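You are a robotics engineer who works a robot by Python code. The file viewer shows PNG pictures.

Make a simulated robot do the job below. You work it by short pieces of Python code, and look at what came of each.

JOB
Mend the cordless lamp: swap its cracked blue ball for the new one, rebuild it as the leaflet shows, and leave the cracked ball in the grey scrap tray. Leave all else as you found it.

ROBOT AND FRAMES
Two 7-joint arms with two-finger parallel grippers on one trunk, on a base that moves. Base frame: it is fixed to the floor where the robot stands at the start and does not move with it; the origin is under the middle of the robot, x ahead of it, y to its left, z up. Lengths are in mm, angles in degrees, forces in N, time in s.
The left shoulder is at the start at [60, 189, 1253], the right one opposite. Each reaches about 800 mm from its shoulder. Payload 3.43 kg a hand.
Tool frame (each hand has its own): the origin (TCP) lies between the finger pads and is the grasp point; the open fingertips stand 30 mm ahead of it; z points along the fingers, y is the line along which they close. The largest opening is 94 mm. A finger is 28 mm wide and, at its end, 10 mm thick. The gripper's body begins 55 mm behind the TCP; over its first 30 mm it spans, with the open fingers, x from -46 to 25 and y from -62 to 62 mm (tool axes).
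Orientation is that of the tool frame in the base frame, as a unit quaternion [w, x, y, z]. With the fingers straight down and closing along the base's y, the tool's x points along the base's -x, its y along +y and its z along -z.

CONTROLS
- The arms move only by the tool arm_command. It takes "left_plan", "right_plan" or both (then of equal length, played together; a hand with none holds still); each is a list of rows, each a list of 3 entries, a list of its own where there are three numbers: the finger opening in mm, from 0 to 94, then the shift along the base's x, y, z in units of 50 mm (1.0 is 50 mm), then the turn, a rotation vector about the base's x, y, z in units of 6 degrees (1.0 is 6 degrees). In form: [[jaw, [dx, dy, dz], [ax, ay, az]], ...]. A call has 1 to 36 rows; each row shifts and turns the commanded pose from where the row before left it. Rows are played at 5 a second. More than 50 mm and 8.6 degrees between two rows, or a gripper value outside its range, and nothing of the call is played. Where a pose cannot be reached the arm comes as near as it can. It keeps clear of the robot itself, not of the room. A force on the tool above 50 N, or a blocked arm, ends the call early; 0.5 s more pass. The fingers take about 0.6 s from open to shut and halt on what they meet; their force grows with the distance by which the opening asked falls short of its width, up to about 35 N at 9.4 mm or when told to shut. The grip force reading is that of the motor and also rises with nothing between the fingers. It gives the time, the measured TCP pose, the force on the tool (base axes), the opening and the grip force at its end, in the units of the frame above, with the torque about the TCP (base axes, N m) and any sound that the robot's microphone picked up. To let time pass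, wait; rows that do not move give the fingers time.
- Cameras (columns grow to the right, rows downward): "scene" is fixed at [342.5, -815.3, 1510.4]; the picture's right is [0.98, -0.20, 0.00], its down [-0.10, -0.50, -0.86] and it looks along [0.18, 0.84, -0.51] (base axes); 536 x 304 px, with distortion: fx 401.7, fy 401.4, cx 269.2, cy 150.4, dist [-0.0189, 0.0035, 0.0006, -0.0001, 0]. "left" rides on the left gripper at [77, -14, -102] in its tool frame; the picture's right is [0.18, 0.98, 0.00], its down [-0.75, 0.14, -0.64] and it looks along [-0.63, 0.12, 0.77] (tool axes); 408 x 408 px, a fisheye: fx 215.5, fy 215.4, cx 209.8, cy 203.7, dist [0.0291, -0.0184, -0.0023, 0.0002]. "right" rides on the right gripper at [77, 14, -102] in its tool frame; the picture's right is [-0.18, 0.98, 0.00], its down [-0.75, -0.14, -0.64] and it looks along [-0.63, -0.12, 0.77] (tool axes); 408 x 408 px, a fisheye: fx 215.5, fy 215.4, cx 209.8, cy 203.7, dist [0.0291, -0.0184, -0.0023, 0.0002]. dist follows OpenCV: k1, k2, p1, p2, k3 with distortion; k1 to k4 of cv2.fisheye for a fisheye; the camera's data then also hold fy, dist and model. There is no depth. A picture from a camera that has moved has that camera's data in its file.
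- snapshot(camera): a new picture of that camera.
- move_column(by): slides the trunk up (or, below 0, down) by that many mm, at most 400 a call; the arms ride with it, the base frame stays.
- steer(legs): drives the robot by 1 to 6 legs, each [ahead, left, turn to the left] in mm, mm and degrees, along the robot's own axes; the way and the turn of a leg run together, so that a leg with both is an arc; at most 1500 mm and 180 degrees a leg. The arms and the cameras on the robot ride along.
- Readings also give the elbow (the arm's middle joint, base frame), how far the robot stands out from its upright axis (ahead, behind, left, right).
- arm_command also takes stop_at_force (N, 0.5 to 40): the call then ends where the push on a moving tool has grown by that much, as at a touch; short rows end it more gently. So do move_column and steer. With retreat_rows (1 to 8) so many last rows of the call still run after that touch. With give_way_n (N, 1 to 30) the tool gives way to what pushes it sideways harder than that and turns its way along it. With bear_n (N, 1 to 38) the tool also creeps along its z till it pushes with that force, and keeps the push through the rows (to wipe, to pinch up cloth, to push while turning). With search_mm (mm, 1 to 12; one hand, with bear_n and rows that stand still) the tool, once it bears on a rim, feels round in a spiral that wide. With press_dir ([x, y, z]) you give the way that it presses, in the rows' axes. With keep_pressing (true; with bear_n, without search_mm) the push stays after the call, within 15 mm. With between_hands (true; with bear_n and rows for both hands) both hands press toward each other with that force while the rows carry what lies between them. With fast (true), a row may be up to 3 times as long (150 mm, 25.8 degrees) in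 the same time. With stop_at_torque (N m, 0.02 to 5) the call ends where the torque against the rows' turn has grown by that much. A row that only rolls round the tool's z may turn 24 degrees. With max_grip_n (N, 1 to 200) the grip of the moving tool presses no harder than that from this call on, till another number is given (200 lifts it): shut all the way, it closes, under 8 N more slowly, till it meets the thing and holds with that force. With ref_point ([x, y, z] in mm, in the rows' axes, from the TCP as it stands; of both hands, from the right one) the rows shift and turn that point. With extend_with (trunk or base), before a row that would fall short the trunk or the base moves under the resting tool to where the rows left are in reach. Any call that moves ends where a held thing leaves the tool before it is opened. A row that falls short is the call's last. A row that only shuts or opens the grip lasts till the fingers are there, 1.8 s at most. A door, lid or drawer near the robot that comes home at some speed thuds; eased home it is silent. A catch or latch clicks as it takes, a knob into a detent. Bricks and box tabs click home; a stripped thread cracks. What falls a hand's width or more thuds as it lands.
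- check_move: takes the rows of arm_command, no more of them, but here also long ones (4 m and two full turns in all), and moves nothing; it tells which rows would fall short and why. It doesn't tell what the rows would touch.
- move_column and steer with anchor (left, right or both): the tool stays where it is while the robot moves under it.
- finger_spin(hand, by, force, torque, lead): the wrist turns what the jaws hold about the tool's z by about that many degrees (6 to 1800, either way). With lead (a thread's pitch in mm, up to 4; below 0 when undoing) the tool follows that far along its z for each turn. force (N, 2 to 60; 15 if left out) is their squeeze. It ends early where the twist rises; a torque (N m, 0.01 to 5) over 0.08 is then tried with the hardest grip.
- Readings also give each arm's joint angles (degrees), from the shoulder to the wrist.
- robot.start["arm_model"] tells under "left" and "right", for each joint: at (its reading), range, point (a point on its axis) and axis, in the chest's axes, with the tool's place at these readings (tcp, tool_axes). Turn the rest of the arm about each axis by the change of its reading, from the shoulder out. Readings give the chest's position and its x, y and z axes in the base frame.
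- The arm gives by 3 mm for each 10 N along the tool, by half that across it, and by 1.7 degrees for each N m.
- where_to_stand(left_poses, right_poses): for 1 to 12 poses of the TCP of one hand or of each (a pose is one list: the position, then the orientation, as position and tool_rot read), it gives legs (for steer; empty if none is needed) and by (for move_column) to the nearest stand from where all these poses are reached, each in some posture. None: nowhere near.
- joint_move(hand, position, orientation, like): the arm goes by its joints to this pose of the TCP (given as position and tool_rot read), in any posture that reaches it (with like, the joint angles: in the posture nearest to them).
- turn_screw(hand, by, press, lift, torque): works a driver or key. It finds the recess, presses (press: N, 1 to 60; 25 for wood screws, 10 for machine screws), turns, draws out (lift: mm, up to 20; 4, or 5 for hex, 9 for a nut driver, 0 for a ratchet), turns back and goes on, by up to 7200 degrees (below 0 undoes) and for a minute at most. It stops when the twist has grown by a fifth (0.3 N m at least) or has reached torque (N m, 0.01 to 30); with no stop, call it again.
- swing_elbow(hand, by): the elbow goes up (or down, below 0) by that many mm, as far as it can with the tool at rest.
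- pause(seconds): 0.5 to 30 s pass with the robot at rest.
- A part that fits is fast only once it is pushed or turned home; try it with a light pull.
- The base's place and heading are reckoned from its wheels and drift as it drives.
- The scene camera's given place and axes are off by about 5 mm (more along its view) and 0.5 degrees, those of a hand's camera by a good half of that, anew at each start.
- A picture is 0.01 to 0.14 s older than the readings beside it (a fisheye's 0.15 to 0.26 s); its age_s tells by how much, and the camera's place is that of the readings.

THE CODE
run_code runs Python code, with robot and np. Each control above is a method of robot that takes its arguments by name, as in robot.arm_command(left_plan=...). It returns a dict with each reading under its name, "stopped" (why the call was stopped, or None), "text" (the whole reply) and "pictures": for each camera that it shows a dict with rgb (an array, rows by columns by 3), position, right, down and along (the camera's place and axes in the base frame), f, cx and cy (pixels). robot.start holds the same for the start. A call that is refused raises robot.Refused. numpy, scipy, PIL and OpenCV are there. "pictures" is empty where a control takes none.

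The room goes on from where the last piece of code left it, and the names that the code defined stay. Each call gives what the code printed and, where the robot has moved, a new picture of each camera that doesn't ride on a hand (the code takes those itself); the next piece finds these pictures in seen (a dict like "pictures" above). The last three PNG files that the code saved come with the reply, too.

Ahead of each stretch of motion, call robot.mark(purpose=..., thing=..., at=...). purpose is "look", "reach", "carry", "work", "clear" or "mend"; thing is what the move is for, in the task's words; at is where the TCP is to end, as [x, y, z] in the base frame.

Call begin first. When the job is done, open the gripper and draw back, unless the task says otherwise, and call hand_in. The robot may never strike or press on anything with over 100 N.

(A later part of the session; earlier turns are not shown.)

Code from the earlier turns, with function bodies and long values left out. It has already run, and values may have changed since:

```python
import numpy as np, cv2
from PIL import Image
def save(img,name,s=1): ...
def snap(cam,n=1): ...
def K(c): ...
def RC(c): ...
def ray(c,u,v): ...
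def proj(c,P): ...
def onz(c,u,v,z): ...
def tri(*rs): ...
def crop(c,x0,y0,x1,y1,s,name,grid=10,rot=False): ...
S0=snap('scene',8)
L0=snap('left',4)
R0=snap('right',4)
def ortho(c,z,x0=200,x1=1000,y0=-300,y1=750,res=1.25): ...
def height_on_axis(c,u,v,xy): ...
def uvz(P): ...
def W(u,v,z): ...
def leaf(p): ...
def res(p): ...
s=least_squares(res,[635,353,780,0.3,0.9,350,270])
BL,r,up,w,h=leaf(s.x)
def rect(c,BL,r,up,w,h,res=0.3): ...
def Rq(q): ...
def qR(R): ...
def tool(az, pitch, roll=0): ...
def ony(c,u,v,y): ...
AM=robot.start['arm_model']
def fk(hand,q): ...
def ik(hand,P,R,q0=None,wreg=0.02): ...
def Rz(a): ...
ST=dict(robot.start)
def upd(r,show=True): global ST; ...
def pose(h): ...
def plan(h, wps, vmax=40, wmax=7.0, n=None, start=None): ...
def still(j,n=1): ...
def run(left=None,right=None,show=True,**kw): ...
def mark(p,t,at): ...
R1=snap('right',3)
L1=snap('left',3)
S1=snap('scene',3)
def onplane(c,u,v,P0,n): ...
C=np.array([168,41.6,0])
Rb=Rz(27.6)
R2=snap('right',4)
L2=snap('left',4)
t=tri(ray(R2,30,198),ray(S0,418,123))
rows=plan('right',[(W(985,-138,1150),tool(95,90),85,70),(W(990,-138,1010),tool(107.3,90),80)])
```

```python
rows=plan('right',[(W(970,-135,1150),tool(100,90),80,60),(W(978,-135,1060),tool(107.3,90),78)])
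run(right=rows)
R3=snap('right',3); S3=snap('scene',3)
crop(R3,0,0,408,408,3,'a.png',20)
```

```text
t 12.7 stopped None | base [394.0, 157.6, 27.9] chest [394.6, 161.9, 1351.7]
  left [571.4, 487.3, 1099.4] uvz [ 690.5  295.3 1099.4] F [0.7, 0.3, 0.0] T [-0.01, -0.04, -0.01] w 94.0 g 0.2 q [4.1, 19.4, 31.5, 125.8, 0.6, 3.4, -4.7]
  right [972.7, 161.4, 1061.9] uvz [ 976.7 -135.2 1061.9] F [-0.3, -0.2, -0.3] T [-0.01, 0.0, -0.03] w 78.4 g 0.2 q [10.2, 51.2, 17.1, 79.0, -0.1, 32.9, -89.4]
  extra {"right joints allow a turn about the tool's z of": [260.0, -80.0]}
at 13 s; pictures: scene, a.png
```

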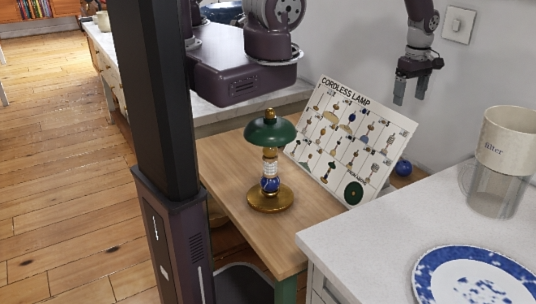

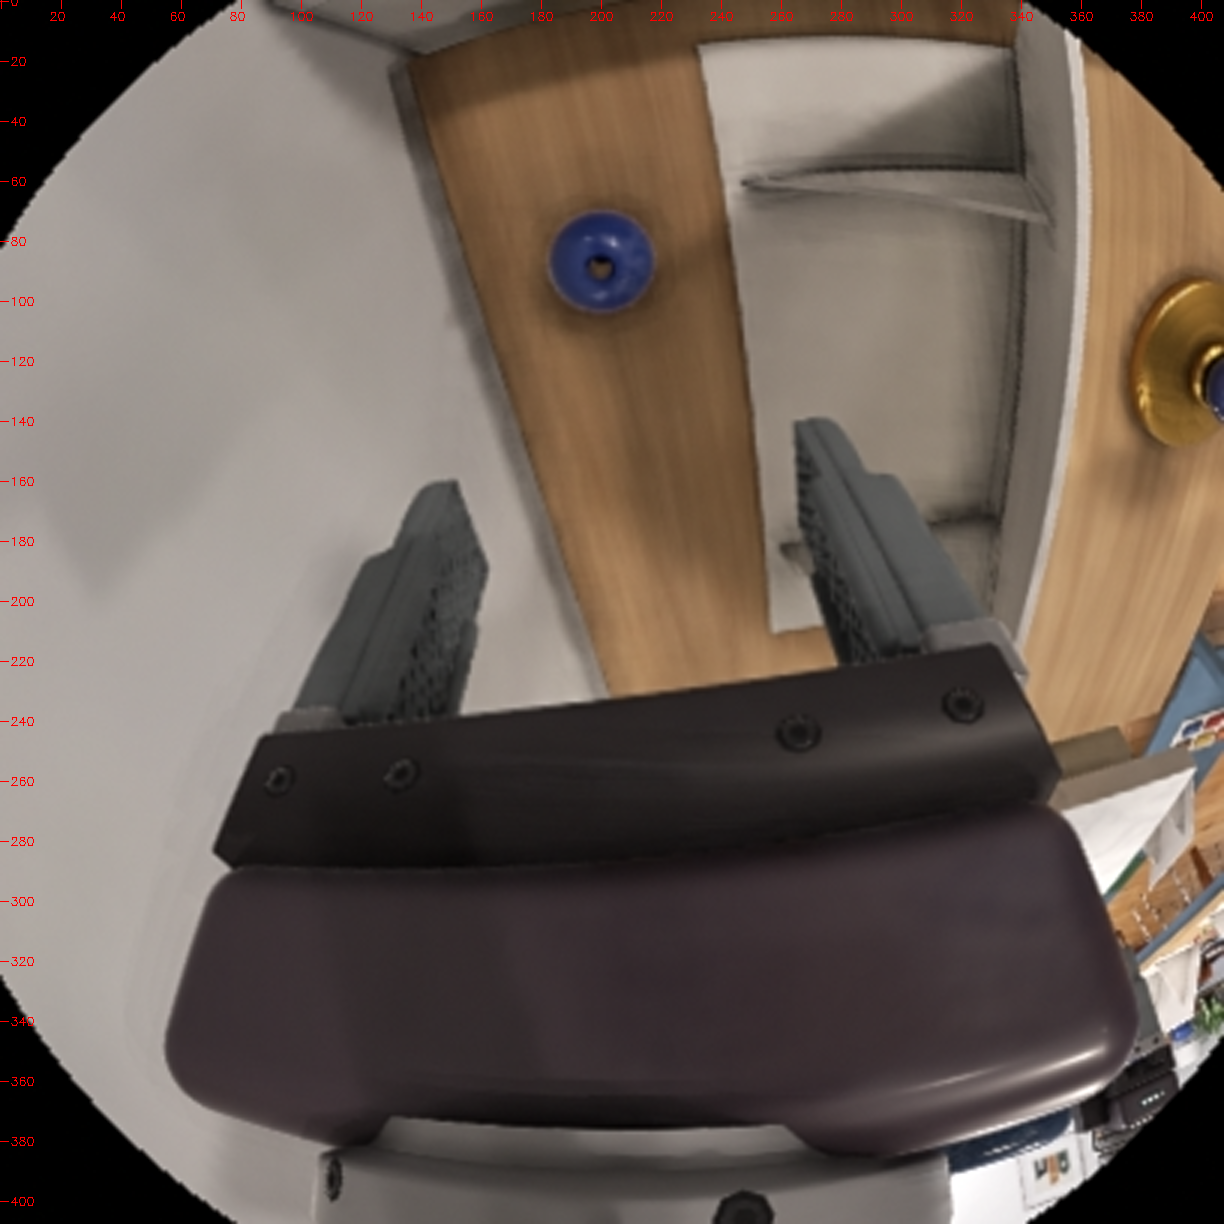

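```python
t=tri(ray(R3,200.3,86.5),ray(S0,403.1,167.5)); print(uvz(t[0]),t[1])
for z in (790,797,804): print(z,uvz(onz(R3,200.3,86.5,z)))
o,d1=ray(R3,182.7,86.5);_,d2=ray(R3,217.7,86.5); ang=np.arccos(d1@d2); print('dia',2*np.linalg.norm(t[0]-o)*np.sin(ang/2))
o,d1=ray(R3,196,88.7);_,d2=ray(R3,204.5,88.7); ang=np.arccos(d1@d2); print('hole',2*(np.linalg.norm(t[0]-o)-25)*np.sin(ang/2))
print('table edge',[uvz(onz(R3,*q,772)) for q in ((137,20),(160,98),(203,230))],'stand',[uvz(onz(R3,*q,775)) for q in ((233,15),(257,210))])
print('cam',uvz(R3['position']))
crop(R3,165,50,235,120,12,'a.png',10)
crop(S3,380,20,460,190,6,'b.png',10)
Pp,Rr=pose('right'); print(proj(S3,[Pp+Rr@[0,y,30] for y in(-44,44)]))
```

```text
[ 982.2 -157.4  811.3] [6.2, 6.2]
790 [ 987.2 -159.3  790. ]
797 [ 986.7 -160.3  797. ]
804 [ 986.3 -161.3  804. ]
dia 54.52555733349961
hole 12.349579702964725
table edge [array([1065.6, -304.1,  772. ]), array([1062.9, -152.6,  772. ]), array([1056.,  191.,  772.])] stand [array([ 911.8, -273.4,  775. ]), array([912. , 145.2, 775. ])]
cam [ 963.6 -213.2 1161.9]
[[421.61109294  99.37123437]
 [399.93553693 105.0815015 ]]
at 13 s; pictures: a.png, b.png
```

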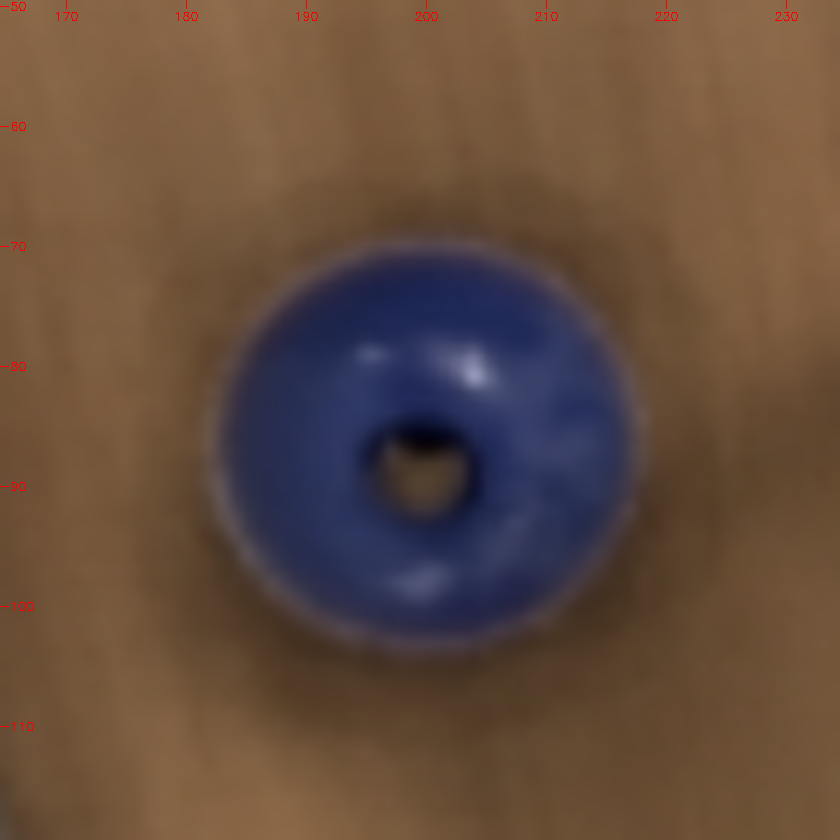

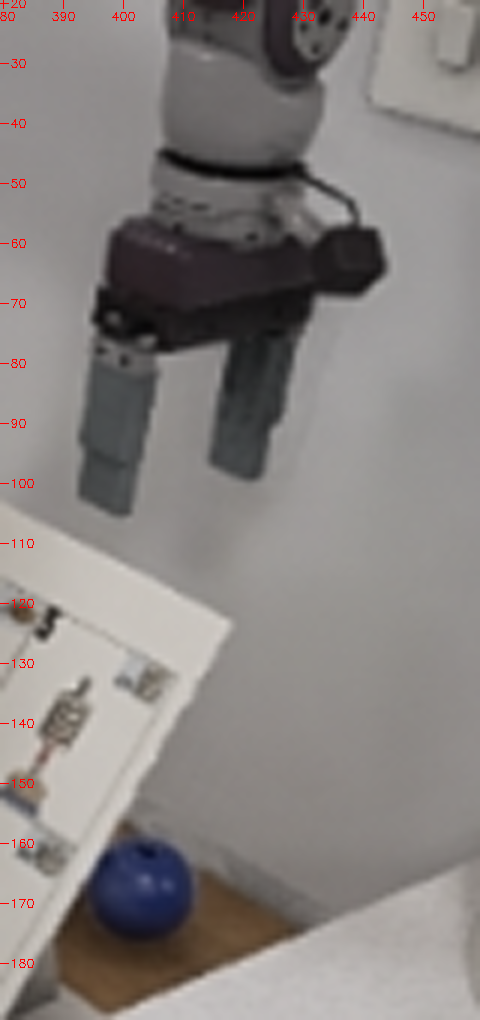

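```python
def ballfit(c,u,v,rad,mask_fn=None):
    pass
mark('reach','new blue ball',W(986.5,-160,815))
rows=plan('right',[(W(986,-160,990),tool(107.3,90),76,30),(W(986,-160,890),None,76)])
print(robot.check_move(right_plan=rows)['text'])
run(right=rows)
R4=snap('right',3)
crop(R4,100,40,320,260,5,'a.png',10)
```

```text
every row is in reach
t 14.6 stopped None | base [394.0, 157.6, 27.9] chest [394.8, 161.8, 1351.7]
  left [571.4, 487.1, 1099.5] uvz [ 690.4  295.1 1099.5] F [-0.6, -0.5, 0.4] T [0.0, -0.02, 0.03] w 94.0 g 0.0 q [4.1, 19.3, 31.5, 125.8, 0.6, 3.4, -4.8]
  right [987.7, 139.9, 890.7] uvz [ 984.6 -160.1  890.7] F [0.1, 0.2, -0.1] T [-0.01, -0.02, 0.01] w 76.0 g 0.1 q [13.2, 81.7, 15.2, 55.4, 0.0, 27.5, -92.5]
  extra {"right joints allow a turn about the tool's z of": [260.0, -80.0]}
at 15 s; pictures: scene, a.png
```

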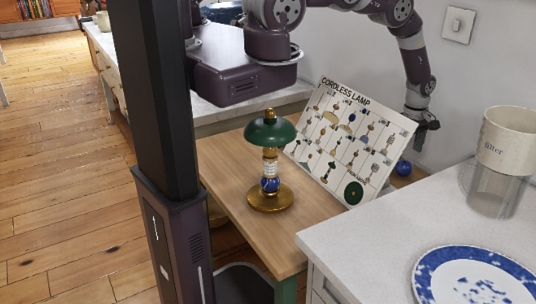

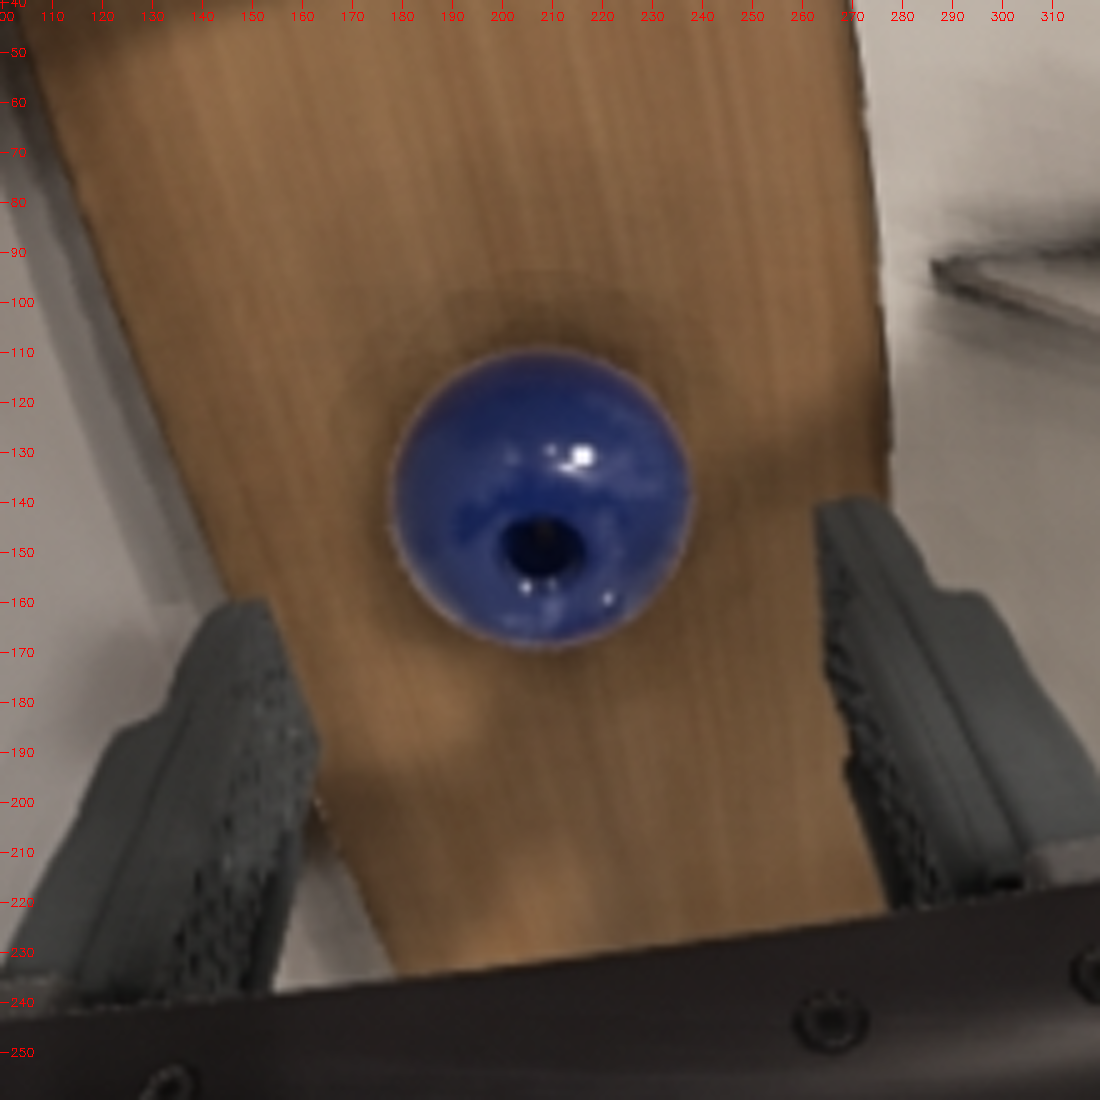

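```python
from scipy.ndimage import map_coordinates
def rays(c,uv): return np.array([ray(c,u,v)[1] for u,v in uv])
def edge_ring(c,u,v,rad,feat,angs=range(0,360,10),span=5):
    F=feat(c['rgb']); out=[]
    for a in np.radians(list(angs)):
        rr=np.arange(rad-span,rad+span,.1); x=u+rr*np.cos(a); y=v+rr*np.sin(a)
        f=map_coordinates(F,[y,x],order=1); lo,hi=f[:8].mean(),f[-8:].mean(); g=(f-lo)/(hi-lo+1e-9)
        k=np.argmax(g>.5); out.append((x[k],y[k]))
    return np.array(out)
def cone(c,uv):
    D=rays(c,uv); w=np.ones(len(D),bool)
    for _ in range(3):
        n=np.linalg.lstsq(D[w],np.ones(w.sum()),rcond=None)[0]; a=np.arccos(1/np.linalg.norm(n)); n/=np.linalg.norm(n)
        e=np.arccos(np.clip(D@n,-1,1))-a; w=np.abs(e)<max(2*e[w].std(),1e-3)
    return np.array(c['position'],float),n,a
blue=lambda im: im[...,2]-im[...,0]
c3=cone(R3,edge_ring(R3,200.3,86.5,17,blue)); c4=cone(R4,edge_ring(R4,207.8,139,30,blue))
t=tri(c3[:2],c4[:2]); print(uvz(t[0]),t[1],[2*np.linalg.norm(t[0]-c[0])*np.sin(c[2]) for c in(c3,c4)])
for D in (53,54,55,56): print(D,[uvz(c[0]+c[1]*D/2/np.sin(c[2])) for c in (c3,c4)])
o,d1=ray(R4,199.5,149.5);_,d2=ray(R4,216.7,149.5); print('hole',2*(np.linalg.norm(t[0]+[0,0,26]-o))*np.sin(np.arccos(d1@d2)/2), uvz(onz(R4,208,149.3,t[0][2]+26)))
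# where the finger tips should appear
Pp,Rr=pose('right'); print(proj(R4,[Pp+Rr@[x,y,30] for y in(-38,38) for x in (11,-11)]).round(1))
```

```text
[ 986.8 -160.6  801.4] [0.0, 0.0] [np.float64(54.93985773872789), np.float64(55.29092406310436)]
53 [array([ 985.9, -162.5,  814.2]), array([ 986.1, -163.9,  809.3])]
54 [array([ 986.4, -161.5,  807.6]), array([ 986.4, -162.4,  805.9])]
55 [array([ 986.8, -160.5,  801. ]), array([ 986.7, -161. ,  802.4])]
56 [array([ 987.2, -159.6,  794.5]), array([ 987. , -159.6,  799. ])]
hole 14.421097486907446 [ 986.1 -162.4  827.4]
[[155.3 167.9]
 [164.4 192. ]
 [262.5 150.3]
 [263.9 177. ]]
at 15 s; pictures: none, as the robot has not moved
```

```python
mark('reach','new blue ball',W(987,-159.5,815))
rows=plan('right',[(W(987,-159.5,815),tool(107.3,90),76)],vmax=25)
print(robot.check_move(right_plan=rows)['text'])
run(right=rows)
R5=snap('right',2)
run(right=still(0,3),max_grip_n=20)
R6=snap('right',2)
crop(R5,100,80,320,260,5,'a.png',10);crop(R6,100,80,320,260,5,'b.png',10)
```

```text
every row is in reach
t 16.2 stopped None | base [394.0, 157.6, 27.9] chest [394.8, 161.8, 1351.7]
  left [571.5, 487.1, 1099.5] uvz [ 690.5  295.1 1099.5] F [0.4, -0.1, -0.1] T [0.0, 0.02, 0.0] w 94.0 g 0.0 q [4.1, 19.4, 31.5, 125.8, 0.6, 3.4, -4.7]
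  right [989.8, 140.7, 813.4] uvz [ 986.9 -160.   813.4] F [0.5, -0.2, -0.1] T [0.01, -0.03, -0.01] w 76.0 g 0.1 q [13.3, 103.1, 7.1, 36.8, 0.5, 32.8, -93.5]
  extra {"right joints allow a turn about the tool's z of": [260.0, -80.0]}
t 17.7 stopped None | base [394.0, 157.6, 27.9] chest [394.7, 161.6, 1351.7]
  left [571.5, 487.0, 1099.5] uvz [ 690.5  295.  1099.5] F [0.1, 0.8, -1.0] T [0.02, 0.01, 0.01] w 94.0 g 0.2 q [4.1, 19.4, 31.5, 125.8, 0.6, 3.4, -4.7]
  right [989.3, 140.5, 812.9] uvz [ 986.3 -160.   812.9] F [0.1, -1.2, 1.3] T [0.01, 0.07, -0.01] w 57.7 g 17.8 q [13.2, 103.0, 7.2, 36.9, 0.0, 32.5, -93.0]
  extra {'left_mean force': [0.14, -0.09, -0.12], 'right_mean force': [0.18, -0.38, 0.05], "right joints allow a turn about the tool's z of": [260.0, -80.0]}
at 18 s; pictures: scene, a.png, b.png
```

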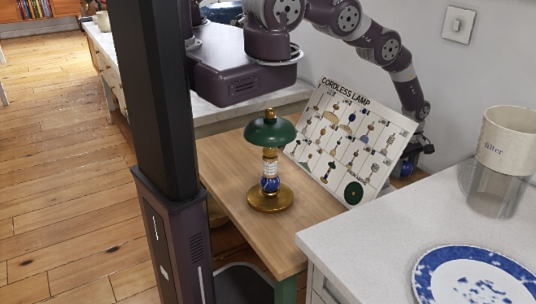

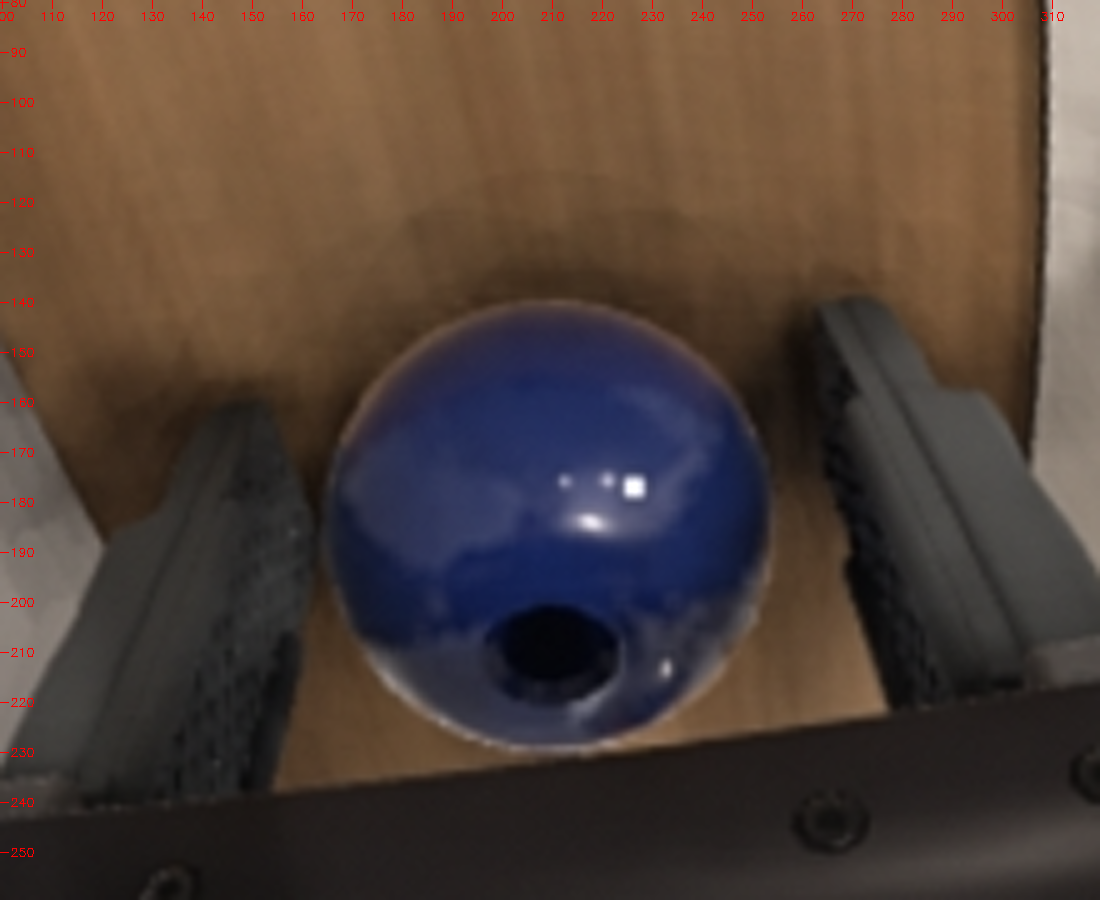

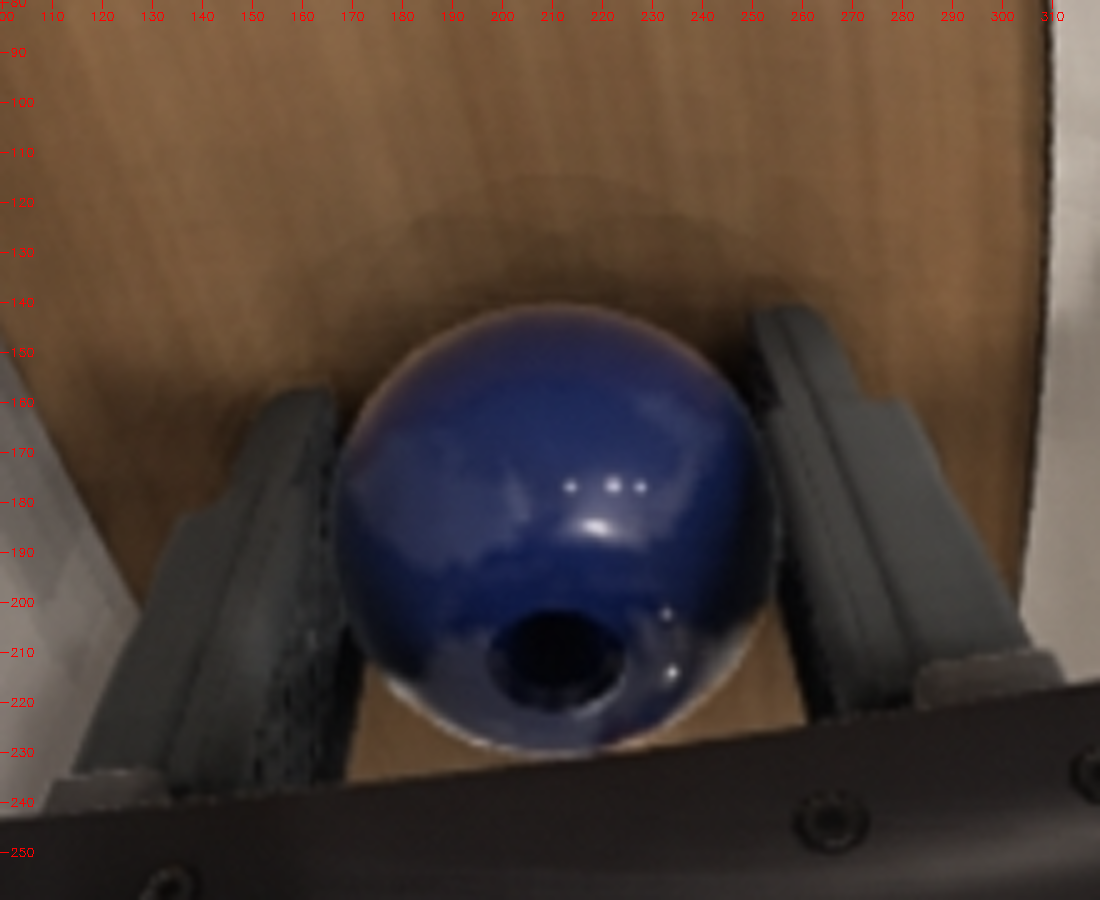

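```python
ZT=775.
LAMP=W(546,-55,0)
def sideP(axis_xy,z,az,pit,ahead=12):
    d=np.array([np.cos(np.radians(az)),np.sin(np.radians(az)),0]); return np.array([axis_xy[0],axis_xy[1],z])-ahead*d
def evalstand(uc,vc,hd,zc):
    C=W(uc,vc,zc); Rb=Rz(hd); Sh=C+Rb@[58.2,188,0]; out=[]
    def go(h,P,R,q0=None):
        q,e=ik(h,Rb.T@(P-C),Rb.T@R,q0); _,_,pts,_=fk(h,q); return q,e,pts
    def side(name,xy,z,pit):
        az=np.degrees(np.arctan2(xy[1]-Sh[1],xy[0]-Sh[0])); q,e,pts=go('left',sideP(xy,z,az,pit),tool(az,pit),[0,60,30,90,0,-10,0])
        out.append(f'{name:10s} q {q.round()} e {e:.1f} wrist {pts[5].round()} elbow {pts[3].round()}')
    side('rod low',LAMP,851,40); side('rod top',LAMP,1110,40)
    side('near',W(508,206,0),807,40); side('near2',W(494,54,0),807,40); side('far',W(639,201,0),807,40); side('tray',W(750,256,0),818,50)
    for n,P in (('finial',LAMP+[0,0,1125]),('fin down',W(480,-190,805)),('newball',W(508,124,813)),('newball up',W(508,124,1120))):
        q,e,pts=go('right',P,tool(hd,90)); out.append(f'{n:10s} q {q.round()} e {e:.1f} wrist {pts[5].round()}')
    print((uc,vc,hd,zc),'shoulder',uvz(Sh)); print('\n'.join(out))
for uc,zc in ((100,1250),(140,1250),(100,1200)):
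    evalstand(uc,33-(423-uc)*np.tan(np.radians(10.6)),27.9,zc)
```

```text
(100, np.float64(-27.447806968501226), 27.9, 1250) shoulder [ 122.6  168.1 1250. ]
rod low    q [-38.  64.  37.  82.  -0. -54.   0.] e 0.0 wrist [ 301.   -4. -267.] elbow [287.   6.   5.]
rod top    q [-38.  19.  27. 116.  -0. -31.   0.] e 0.0 wrist [301.  -4.  -8.] elbow [207.  70. 237.]
near       q [ -5.  69.  47.  83.   0. -69.   0.] e 0.0 wrist [ 276.  169. -311.] elbow [333. 164. -44.]
near2      q [-28.  69.  47.  83.   0. -69.   0.] e 0.0 wrist [ 253.   86. -311.] elbow [302.  60. -44.]
far        q [ -7.  77.  30.  69.  -0. -46.   0.] e 0.0 wrist [ 404.  146. -311.] elbow [353. 152. -43.]
tray       q [-3. 93.  7. 45. -0. -6.  0.] e 0.0 wrist [ 547.  166. -275.] elbow [366. 174. -71.]
finial     q [-12.  21.  15. 102.  -0.  42.  12.] e 0.0 wrist [ 433. -109.   80.]
fin down   q [ 8. 59. 37. 92.  0. -8. -8.] e 0.0 wrist [ 344. -230. -240.]
newball    q [-35.  77.  14.  66.   0.  24.  35.] e 0.0 wrist [ 429.   74. -232.]
newball up q [-35.  34.  10.  86.   0.  50.  35.] e 0.0 wrist [429.  74.  75.]
(140, np.float64(-19.962010439894264), 27.9, 1250) shoulder [ 162.6  175.5 1250. ]
rod low    q [-42.  62.  41.  86.  -0. -59.   0.] e 0.0 wrist [ 266.    3. -267.] elbow [272.  -3.   5.]
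rod top    q [-42.  15.  28. 122.  -0. -35.   0.] e 0.0 wrist [266.   3.  -8.] elbow [190.  70. 245.]
near       q [ -6.  69.  52.  85.   0. -76.   0.] e 0.0 wrist [ 235.  171. -311.] elbow [323. 162. -53.]
near2      q [-31.  69.  51.  85.   0. -75.   0.] e 0.0 wrist [ 216.   94. -311.] elbow [288.  51. -52.]
far        q [ -8.  74.  35.  75.  -0. -54.   0.] e 0.0 wrist [ 364.  148. -311.] elbow [347. 149. -39.]
tray       q [ -3.  84.  15.  57.  -0. -16.   0.] e 0.0 wrist [ 507.  166. -275.] elbow [367. 173. -41.]
finial     q [-14.  14.  17. 111.  -0.  38.  14.] e 0.0 wrist [ 393. -109.   80.]
fin down   q [  9.  56.  43.  96.   0. -15. -10.] e 0.0 wrist [ 303. -230. -240.]
newball    q [-39.  72.  18.  73.   0.  17.  39.] e 0.0 wrist [ 388.   74. -232.]
newball up q [-39.  28.  13.  94.   0.  46.  39.] e 0.0 wrist [388.  74.  75.]
(100, np.float64(-27.447806968501226), 27.9, 1200) shoulder [ 122.6  168.1 1200. ]
rod low    q [-38.  54.  38.  91.  -0. -52.   0.] e 0.0 wrist [ 301.   -4. -217.] elbow [282.  10.  55.]
rod top    q [-38.  13.  22. 118.  -0. -23.   0.] e 0.0 wrist [301.  -4.  42.] elbow [179.  92. 266.]
near       q [ -5.  58.  49.  93.  -0. -70.   0.] e 0.0 wrist [ 276.  169. -261.] elbow [333. 164.   5.]
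near2      q [-28.  58.  49.  92.  -0. -69.   0.] e 0.0 wrist [ 253.   86. -261.] elbow [303.  59.   6.]
far        q [ -7.  66.  32.  78.  -0. -46.   0.] e 0.0 wrist [ 404.  146. -261.] elbow [353. 152.   7.]
tray       q [-3. 81. 11. 55. -0. -7.  0.] e 0.0 wrist [ 547.  166. -225.] elbow [372. 173. -16.]
finial     q [-12.  17.  11. 101.  -0.  51.  12.] e 0.0 wrist [ 433. -109.  130.]
fin down   q [  8.  49.  37. 100.   0.  -6.  -8.] e 0.0 wrist [ 344. -230. -190.]
newball    q [-35.  67.  15.  72.   0.  25.  35.] e 0.0 wrist [ 429.   74. -182.]
newball up q [-35.  40. -12.  97.   0.  54.  35.] e 5.9 wrist [423.  70. 123.]
at 18 s; pictures: none, as the robot has not moved
```

```python
mark('carry','new blue ball',W(508,124,813))
rows=plan('right',[(W(984,-158,1000),None,0,30),(W(975,-145,1175),tool(100,90),0,60),(W(790,105,1170),tool(35,90),0)],vmax=42)
print(len(rows),robot.check_move(right_plan=rows)['text'])
run(right=rows)
R7=snap('right',2); crop(R7,0,0,408,408,2,'a.png',20)
```

```text
20 every row is in reach
t 22.7 stopped None | base [394.0, 157.6, 27.9] chest [393.7, 162.0, 1351.0]
  left [570.3, 487.6, 1100.1] uvz [ 689.5  295.9 1100.1] F [-1.0, 0.4, 0.2] T [-0.02, -0.05, 0.0] w 94.0 g 0.1 q [4.1, 19.5, 31.4, 125.6, 0.6, 3.5, -4.7]
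  right [723.6, 334.5, 1172.1] uvz [ 790.3  104.2 1172.1] F [0.4, 0.1, -1.3] T [0.01, 0.01, 0.0] w 57.7 g 17.4 q [-31.1, 20.4, 24.2, 103.6, 0.1, 31.5, 23.9]
  extra {"right joints allow a turn about the tool's z of": [140.0, -190.0]}
at 23 s; pictures: scene, a.png
```

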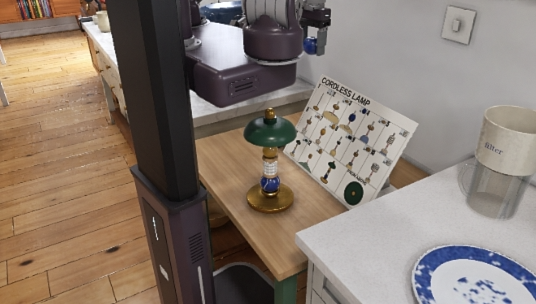

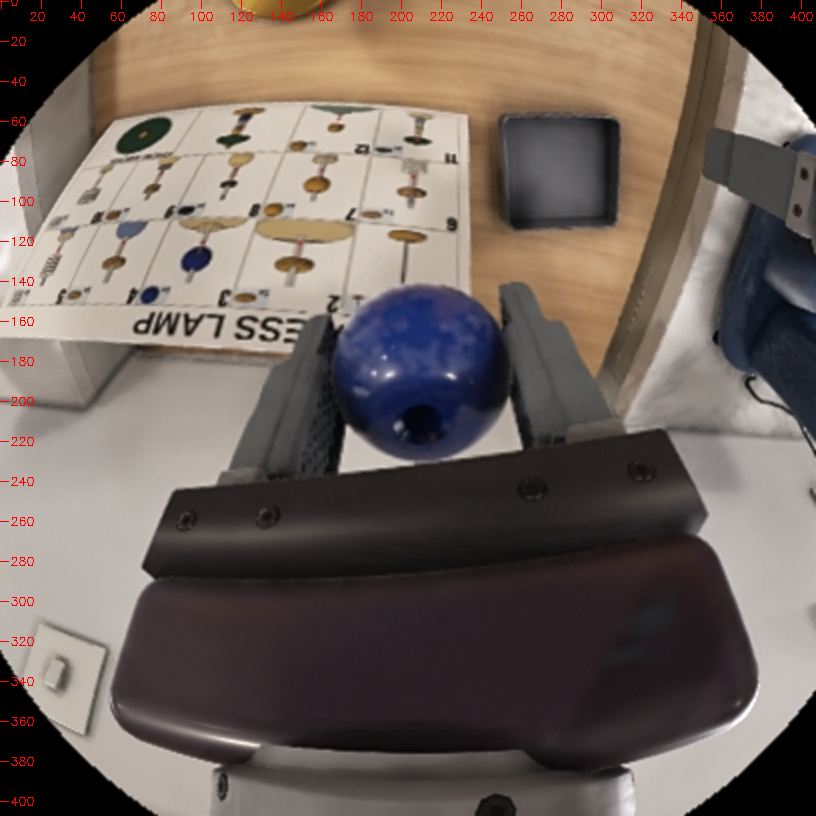

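```python
print(ST['time_s'],ST['robot x, y, heading'],ST['right_grip_width'])
mark('carry','new blue ball',W(508,124,813))
upd(robot.steer(legs=[[-308,0,0]]))
R8=snap('right',3); L8=snap('left',3); S8=snap('scene',3)
crop(R8,0,0,408,408,3,'a.png',20); crop(L8,0,0,408,408,3,'b.png',20)
```

```text
22.7 [394.0, 157.6, 27.9] 57.7
t 25.4 stopped None | base [123.0, 18.8, 27.8] chest [124.7, 21.8, 1350.8]
  left [299.6, 347.8, 1100.7] uvz [ 389.5  243.  1100.7] F [0.1, -0.3, 0.2] T [0.0, -0.03, 0.02] w 94.0 g 0.0 q [4.1, 19.6, 31.4, 125.5, 0.6, 3.6, -4.7]
  right [453.1, 194.3, 1172.1] uvz [ 490.4   50.8 1172.1] F [-0.6, 0.4, -1.3] T [0.02, 0.02, 0.01] w 57.7 g 17.7 q [-31.1, 20.5, 24.1, 103.5, 0.1, 31.6, 23.8]
at 25 s; pictures: scene, a.png, b.png
```

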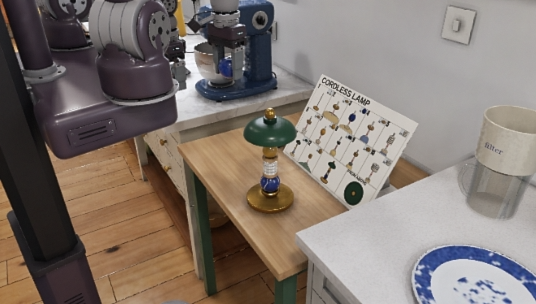

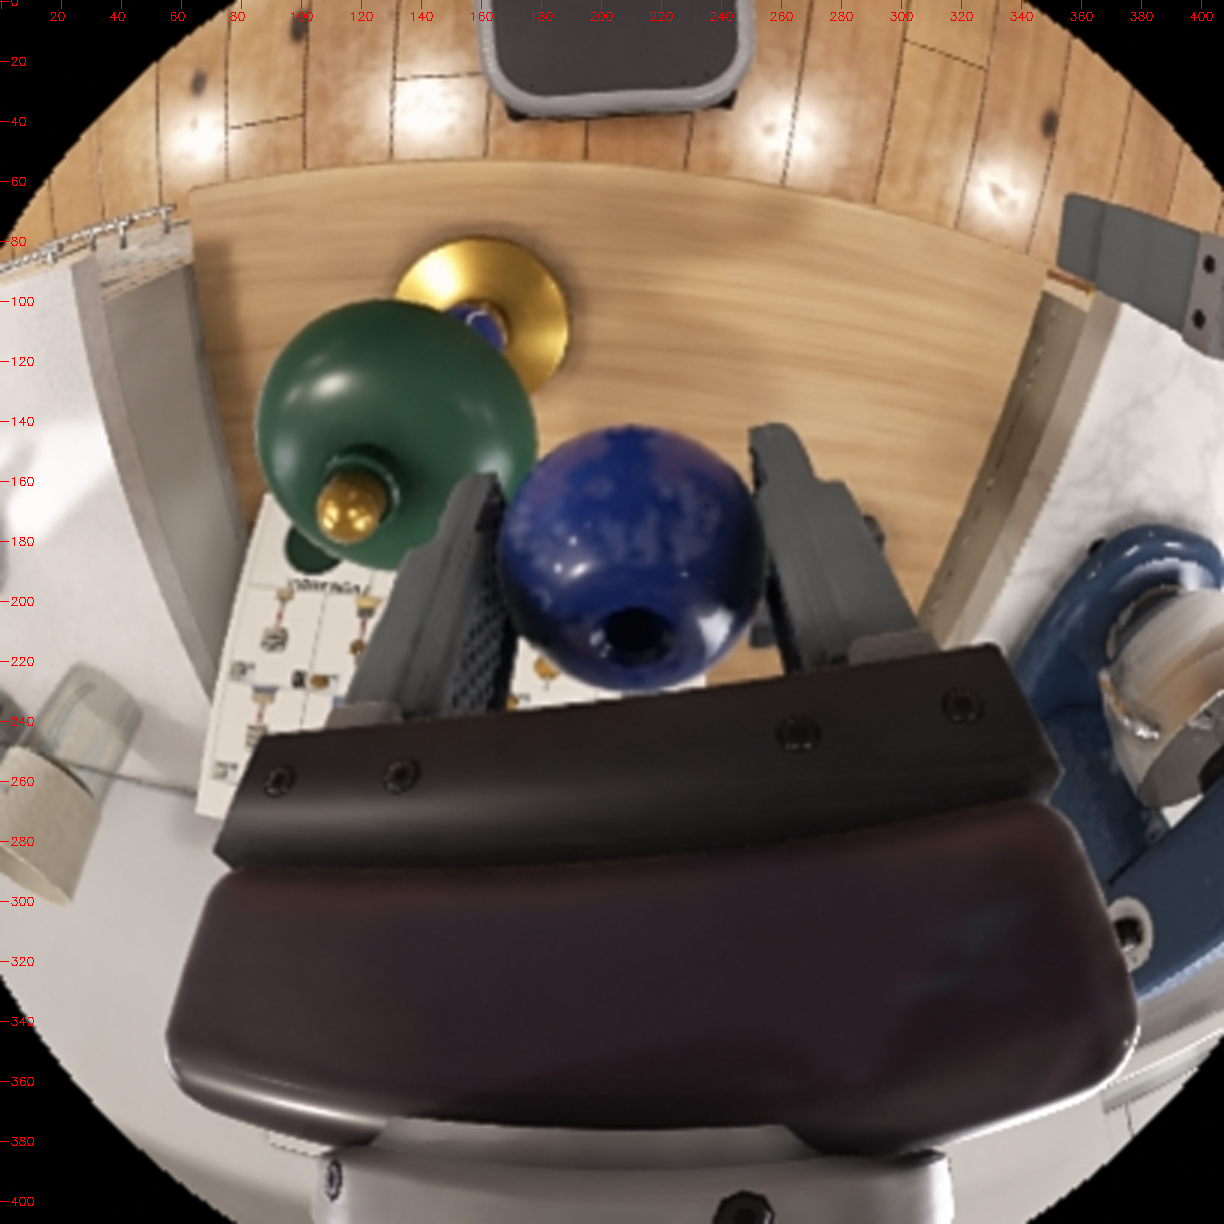

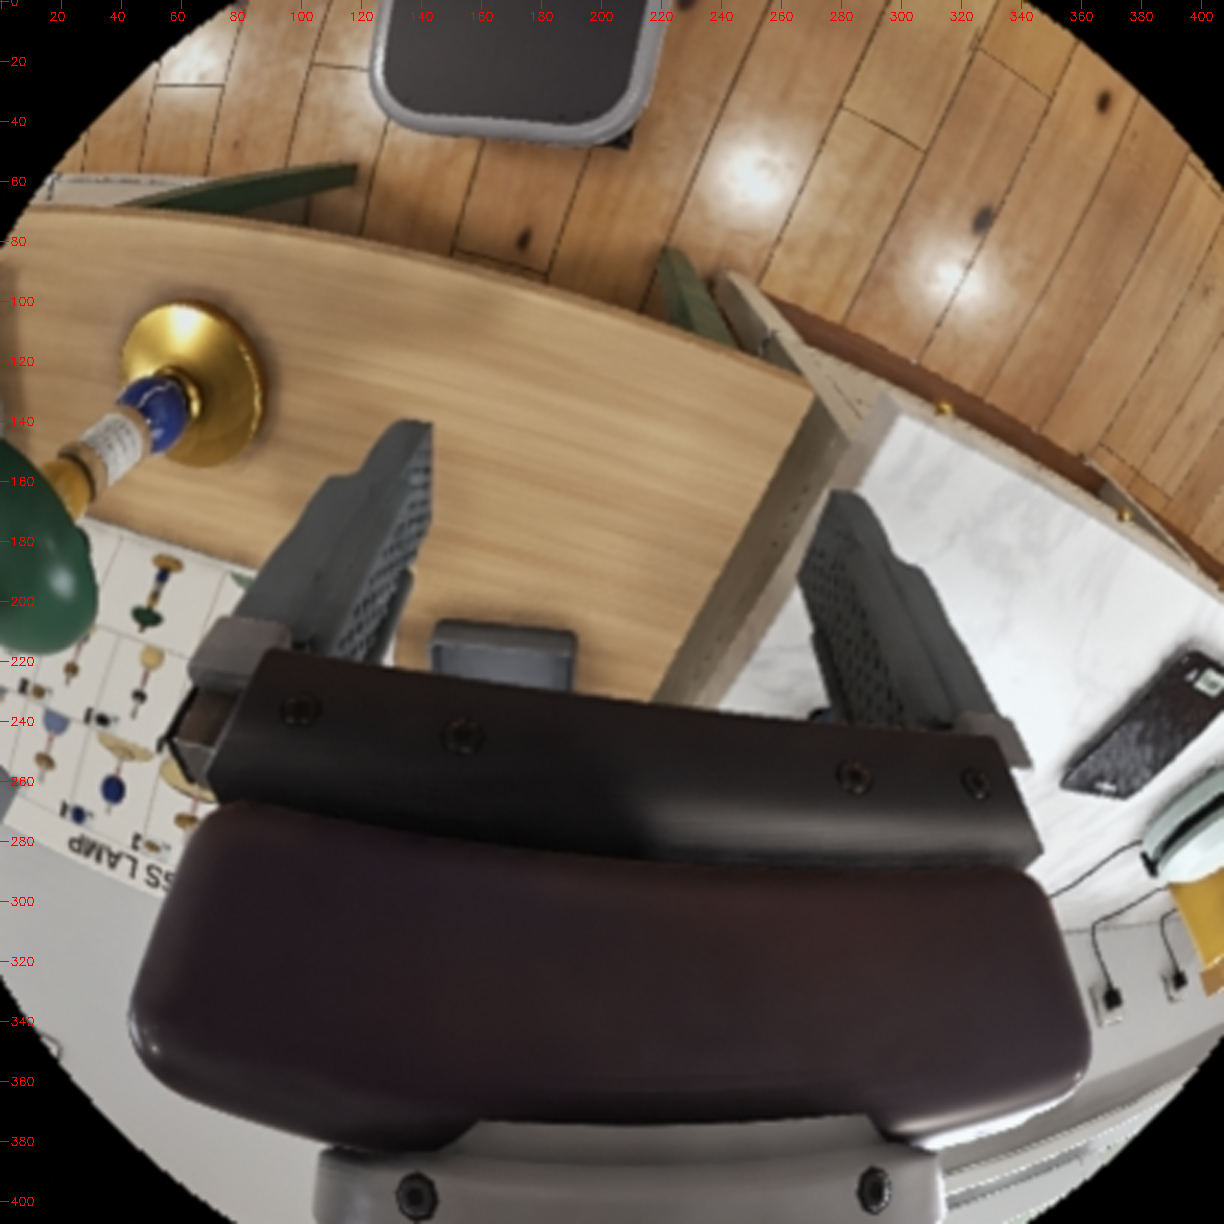

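```python
t=tri(ray(R8,116.5,169.5),ray(S0,269.6,112.6)); print('finial',uvz(t[0]),t[1])
t=tri(ray(L8,50.5,137),ray(S0,269.7,182)); print('cracked',uvz(t[0]),t[1])
NEW=W(508,124,0)
mark('carry','new blue ball',NEW+[0,0,813])
upd(robot.move_column(by=-100))
rr=plan('right',[(NEW+[0,0,1000],tool(35,90),0,60),(NEW+[0,0,822],None,0)],vmax=38)
Pl,Rl=pose('left')
rl=plan('left',[(Pl+W(5,65,0),)],n=len(rr)-3); rl+=still(94,3)
print(robot.check_move(left_plan=rl,right_plan=rr)['text'])
run(left=rl,right=rr)
R9=snap('right',2); L9=snap('left',2)
crop(R9,0,0,408,408,2,'a.png',20); crop(L9,0,0,408,408,2,'b.png',20)
```

```text
finial [ 548.4  -51.4 1062.2] [1.0, 1.0]
cracked [548.9 -51.4 841.6] [1.1, 1.1]
t 27.1 stopped None | base [123.1, 18.9, 27.8] chest [125.4, 21.2, 1251.5]
  left [299.9, 347.4, 1001.0] uvz [ 389.6  242.5 1001. ] F [-0.1, 0.3, -0.4] T [0.01, 0.01, 0.02] w 94.0 g 0.0 q [4.1, 19.1, 31.8, 125.3, 0.6, 3.8, -4.7]
  right [453.8, 194.3, 1072.8] uvz [ 491.1   50.6 1072.8] F [-0.8, 0.2, -1.4] T [-0.02, -0.01, 0.02] w 57.7 g 17.7 q [-31.1, 20.4, 24.0, 103.7, 0.1, 31.6, 23.9]
every row is in reach
t 29.5 stopped None | base [123.1, 18.9, 27.8] chest [125.5, 22.2, 1250.4]
  left [285.6, 413.0, 999.4] uvz [395.5 309.4 999.4] F [-0.4, 0.3, 0.0] T [-0.01, 0.03, 0.02] w 94.0 g 0.1 q [17.0, 22.1, 29.9, 120.1, 0.1, 7.9, -17.1]
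  right [447.3, 270.1, 819.0] uvz [507.4 124.9 819. ] F [-0.4, 0.2, -2.1] T [-0.02, 0.02, 0.02] w 57.7 g 17.5 q [-37.0, 68.0, 25.0, 67.1, 0.0, 20.0, 29.8]
  extra {"left joints allow a turn about the tool's z of": [150.0, -190.0], "right joints allow a turn about the tool's z of": [140.0, -200.0]}
at 29 s; pictures: scene, a.png, b.png
```

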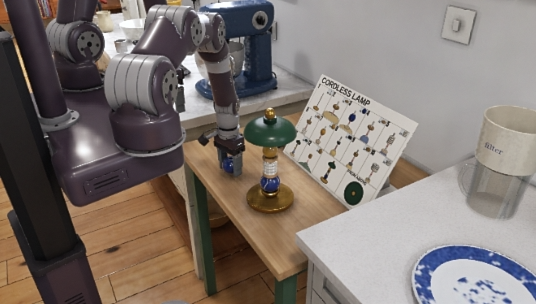

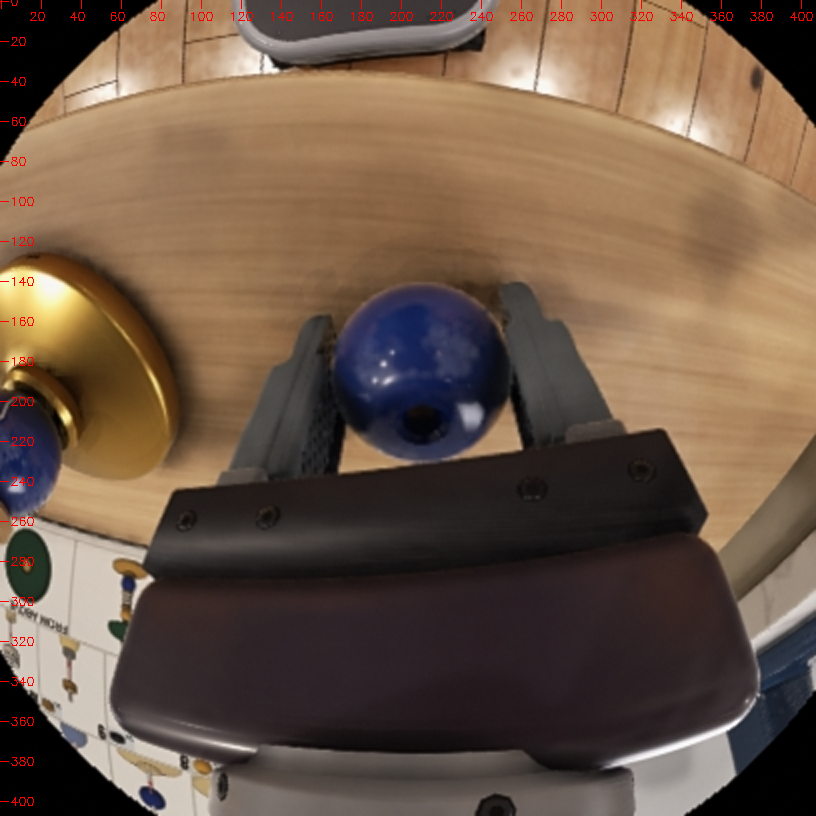

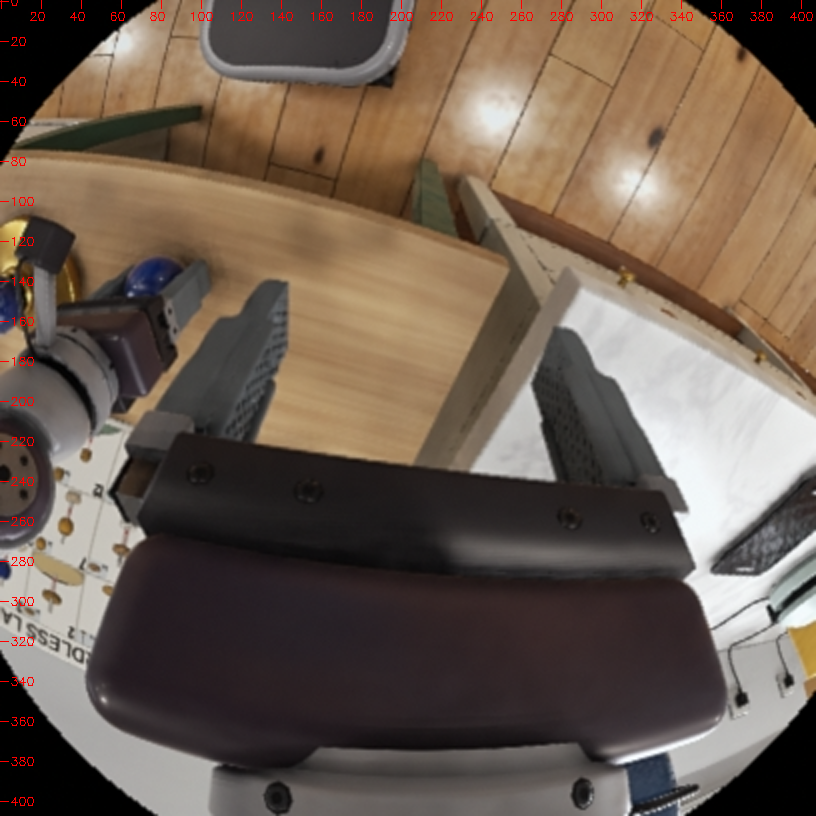

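```python
def down(j,mm,step=2.0): 
    n=int(np.ceil(mm/step)); return [[float(j),[0,0,-mm/n/50],[0,0,0]] for _ in range(n)]
r=run(right=down(0,10,2),stop_at_force=3); print(r['text'][:300])
R10=snap('right',2); crop(R10,100,80,320,260,4,'a.png',20)
```

```text
t 31.1 stopped stopped in row 5 (right hand): the force on the tool changed by as much as was asked; the commanded pose now lies on the row's line, as far along as the tool got | base [123.1, 18.9, 27.8] chest [125.3, 22.0, 1250.4]
  left [285.6, 412.9, 999.4] uvz [395.5 309.3 999.4] F [0.1, -0.1, 0.4] T [0.04, 0.02, -0.02] w 94.0 g 0.0 q [17.0, 22.1, 29.9, 120.1, 0.1, 7.9, -17.1]
  right [447.3, 271.8, 813.0] uvz [507.9 126.5 813. ] F [0.6, -0.3, -0.2] T [-0.02, 0.02, -0.03] w 57.7 g 17.9 q [-37.0, 69.3, 24.7, 66.0, 0.0, 20.1, 29.8]
  extra {"right joints allow a turn about the tool's z of": [140.0, -200.0], 'stopped in row 5 (right hand)': "the force on the tool changed by as much as was asked; the commanded pose now lies on the row's line, as far along as the tool got"}
time_s: 31.1
left_position: [285.6, 412.9, 999.4]
left_tool_rot: [-0.001, -0.24, 0.971, -0.001]
left_wrist_force: [0.1, -0.1, 0.4]
left_wrist_torque: [0.04, 0.02, -0.02]
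left_grip_width: 94.0
left_finger_force: 0.0
left_joint angles: [17.0, 22.1, 29.9, 120.1, 0.1, 7.9, -17.1]
left_elbow: [234.4, 361
at 31 s; pictures: scene, a.png
```

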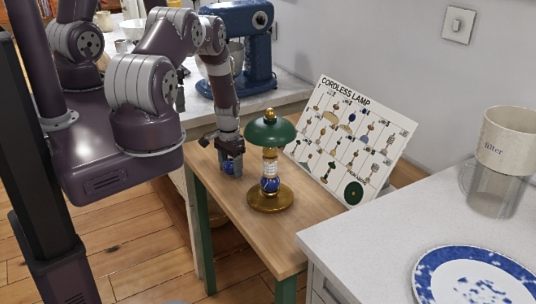

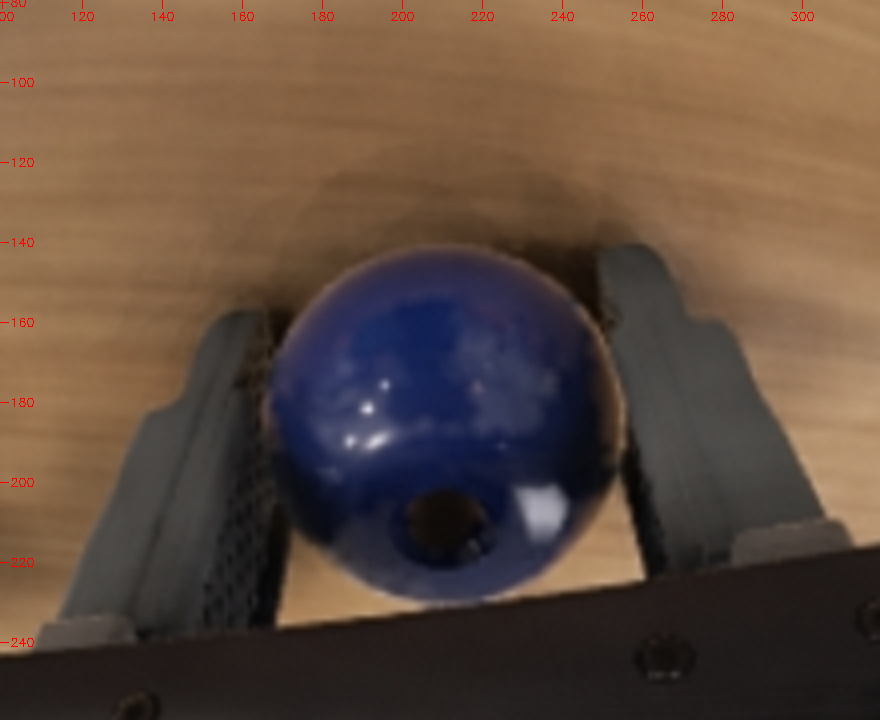

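```python
LAMP=W(548.5,-51.5,0)
def shoulder(h):
    C=np.array(ST['chest position']); A=np.array(ST['chest axes']).T; return C+A@np.array(AM[h]['point'][1])
def azof(h,P): S=shoulder(h); return float(np.degrees(np.arctan2(P[1]-S[1],P[0]-S[0])))
AZL=azof('left',LAMP); AZR=azof('right',LAMP); print(AZL,AZR)
Pn,_=pose('right'); NEW=np.array([Pn[0],Pn[1],0])
mark('clear','new blue ball',Pn+[0,0,60])
run(right=still(74,2),show=False)
R11=snap('right',2)
mark('reach','finial of the lamp',LAMP+[0,0,1130])
rr=plan('right',[(NEW+[0,0,900],None,74,0),(NEW+W(0,-10,1135),tool(38,90),60,70),(LAMP+[0,0,1132],tool(AZR,90),50)],vmax=42)
rl=still(94,9)+plan('left',[(W(460,130,975),tool(10,62),85,80),(sideP(LAMP,925,AZL,40,85),tool(AZL,40),75)],vmax=35,wmax=6)
rr+=still(50,len(rl)-len(rr))
print(len(rr),robot.check_move(left_plan=rl,right_plan=rr)['text'])
crop(R11,100,80,320,260,4,'a.png',20)
```

```text
-12.682738150155862 40.36143739477859
22 left hand would fall short: row 16, 17, 19, 21 (row 16: joint 2, 5 at its end (1 is at the shoulder); short by 32.0 mm and 6.0 degrees; another posture of the arm reaches the last pose; with extend_with the robot looks for a place from which the rows are in reach)
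at 32 s; pictures: scene, a.png
```

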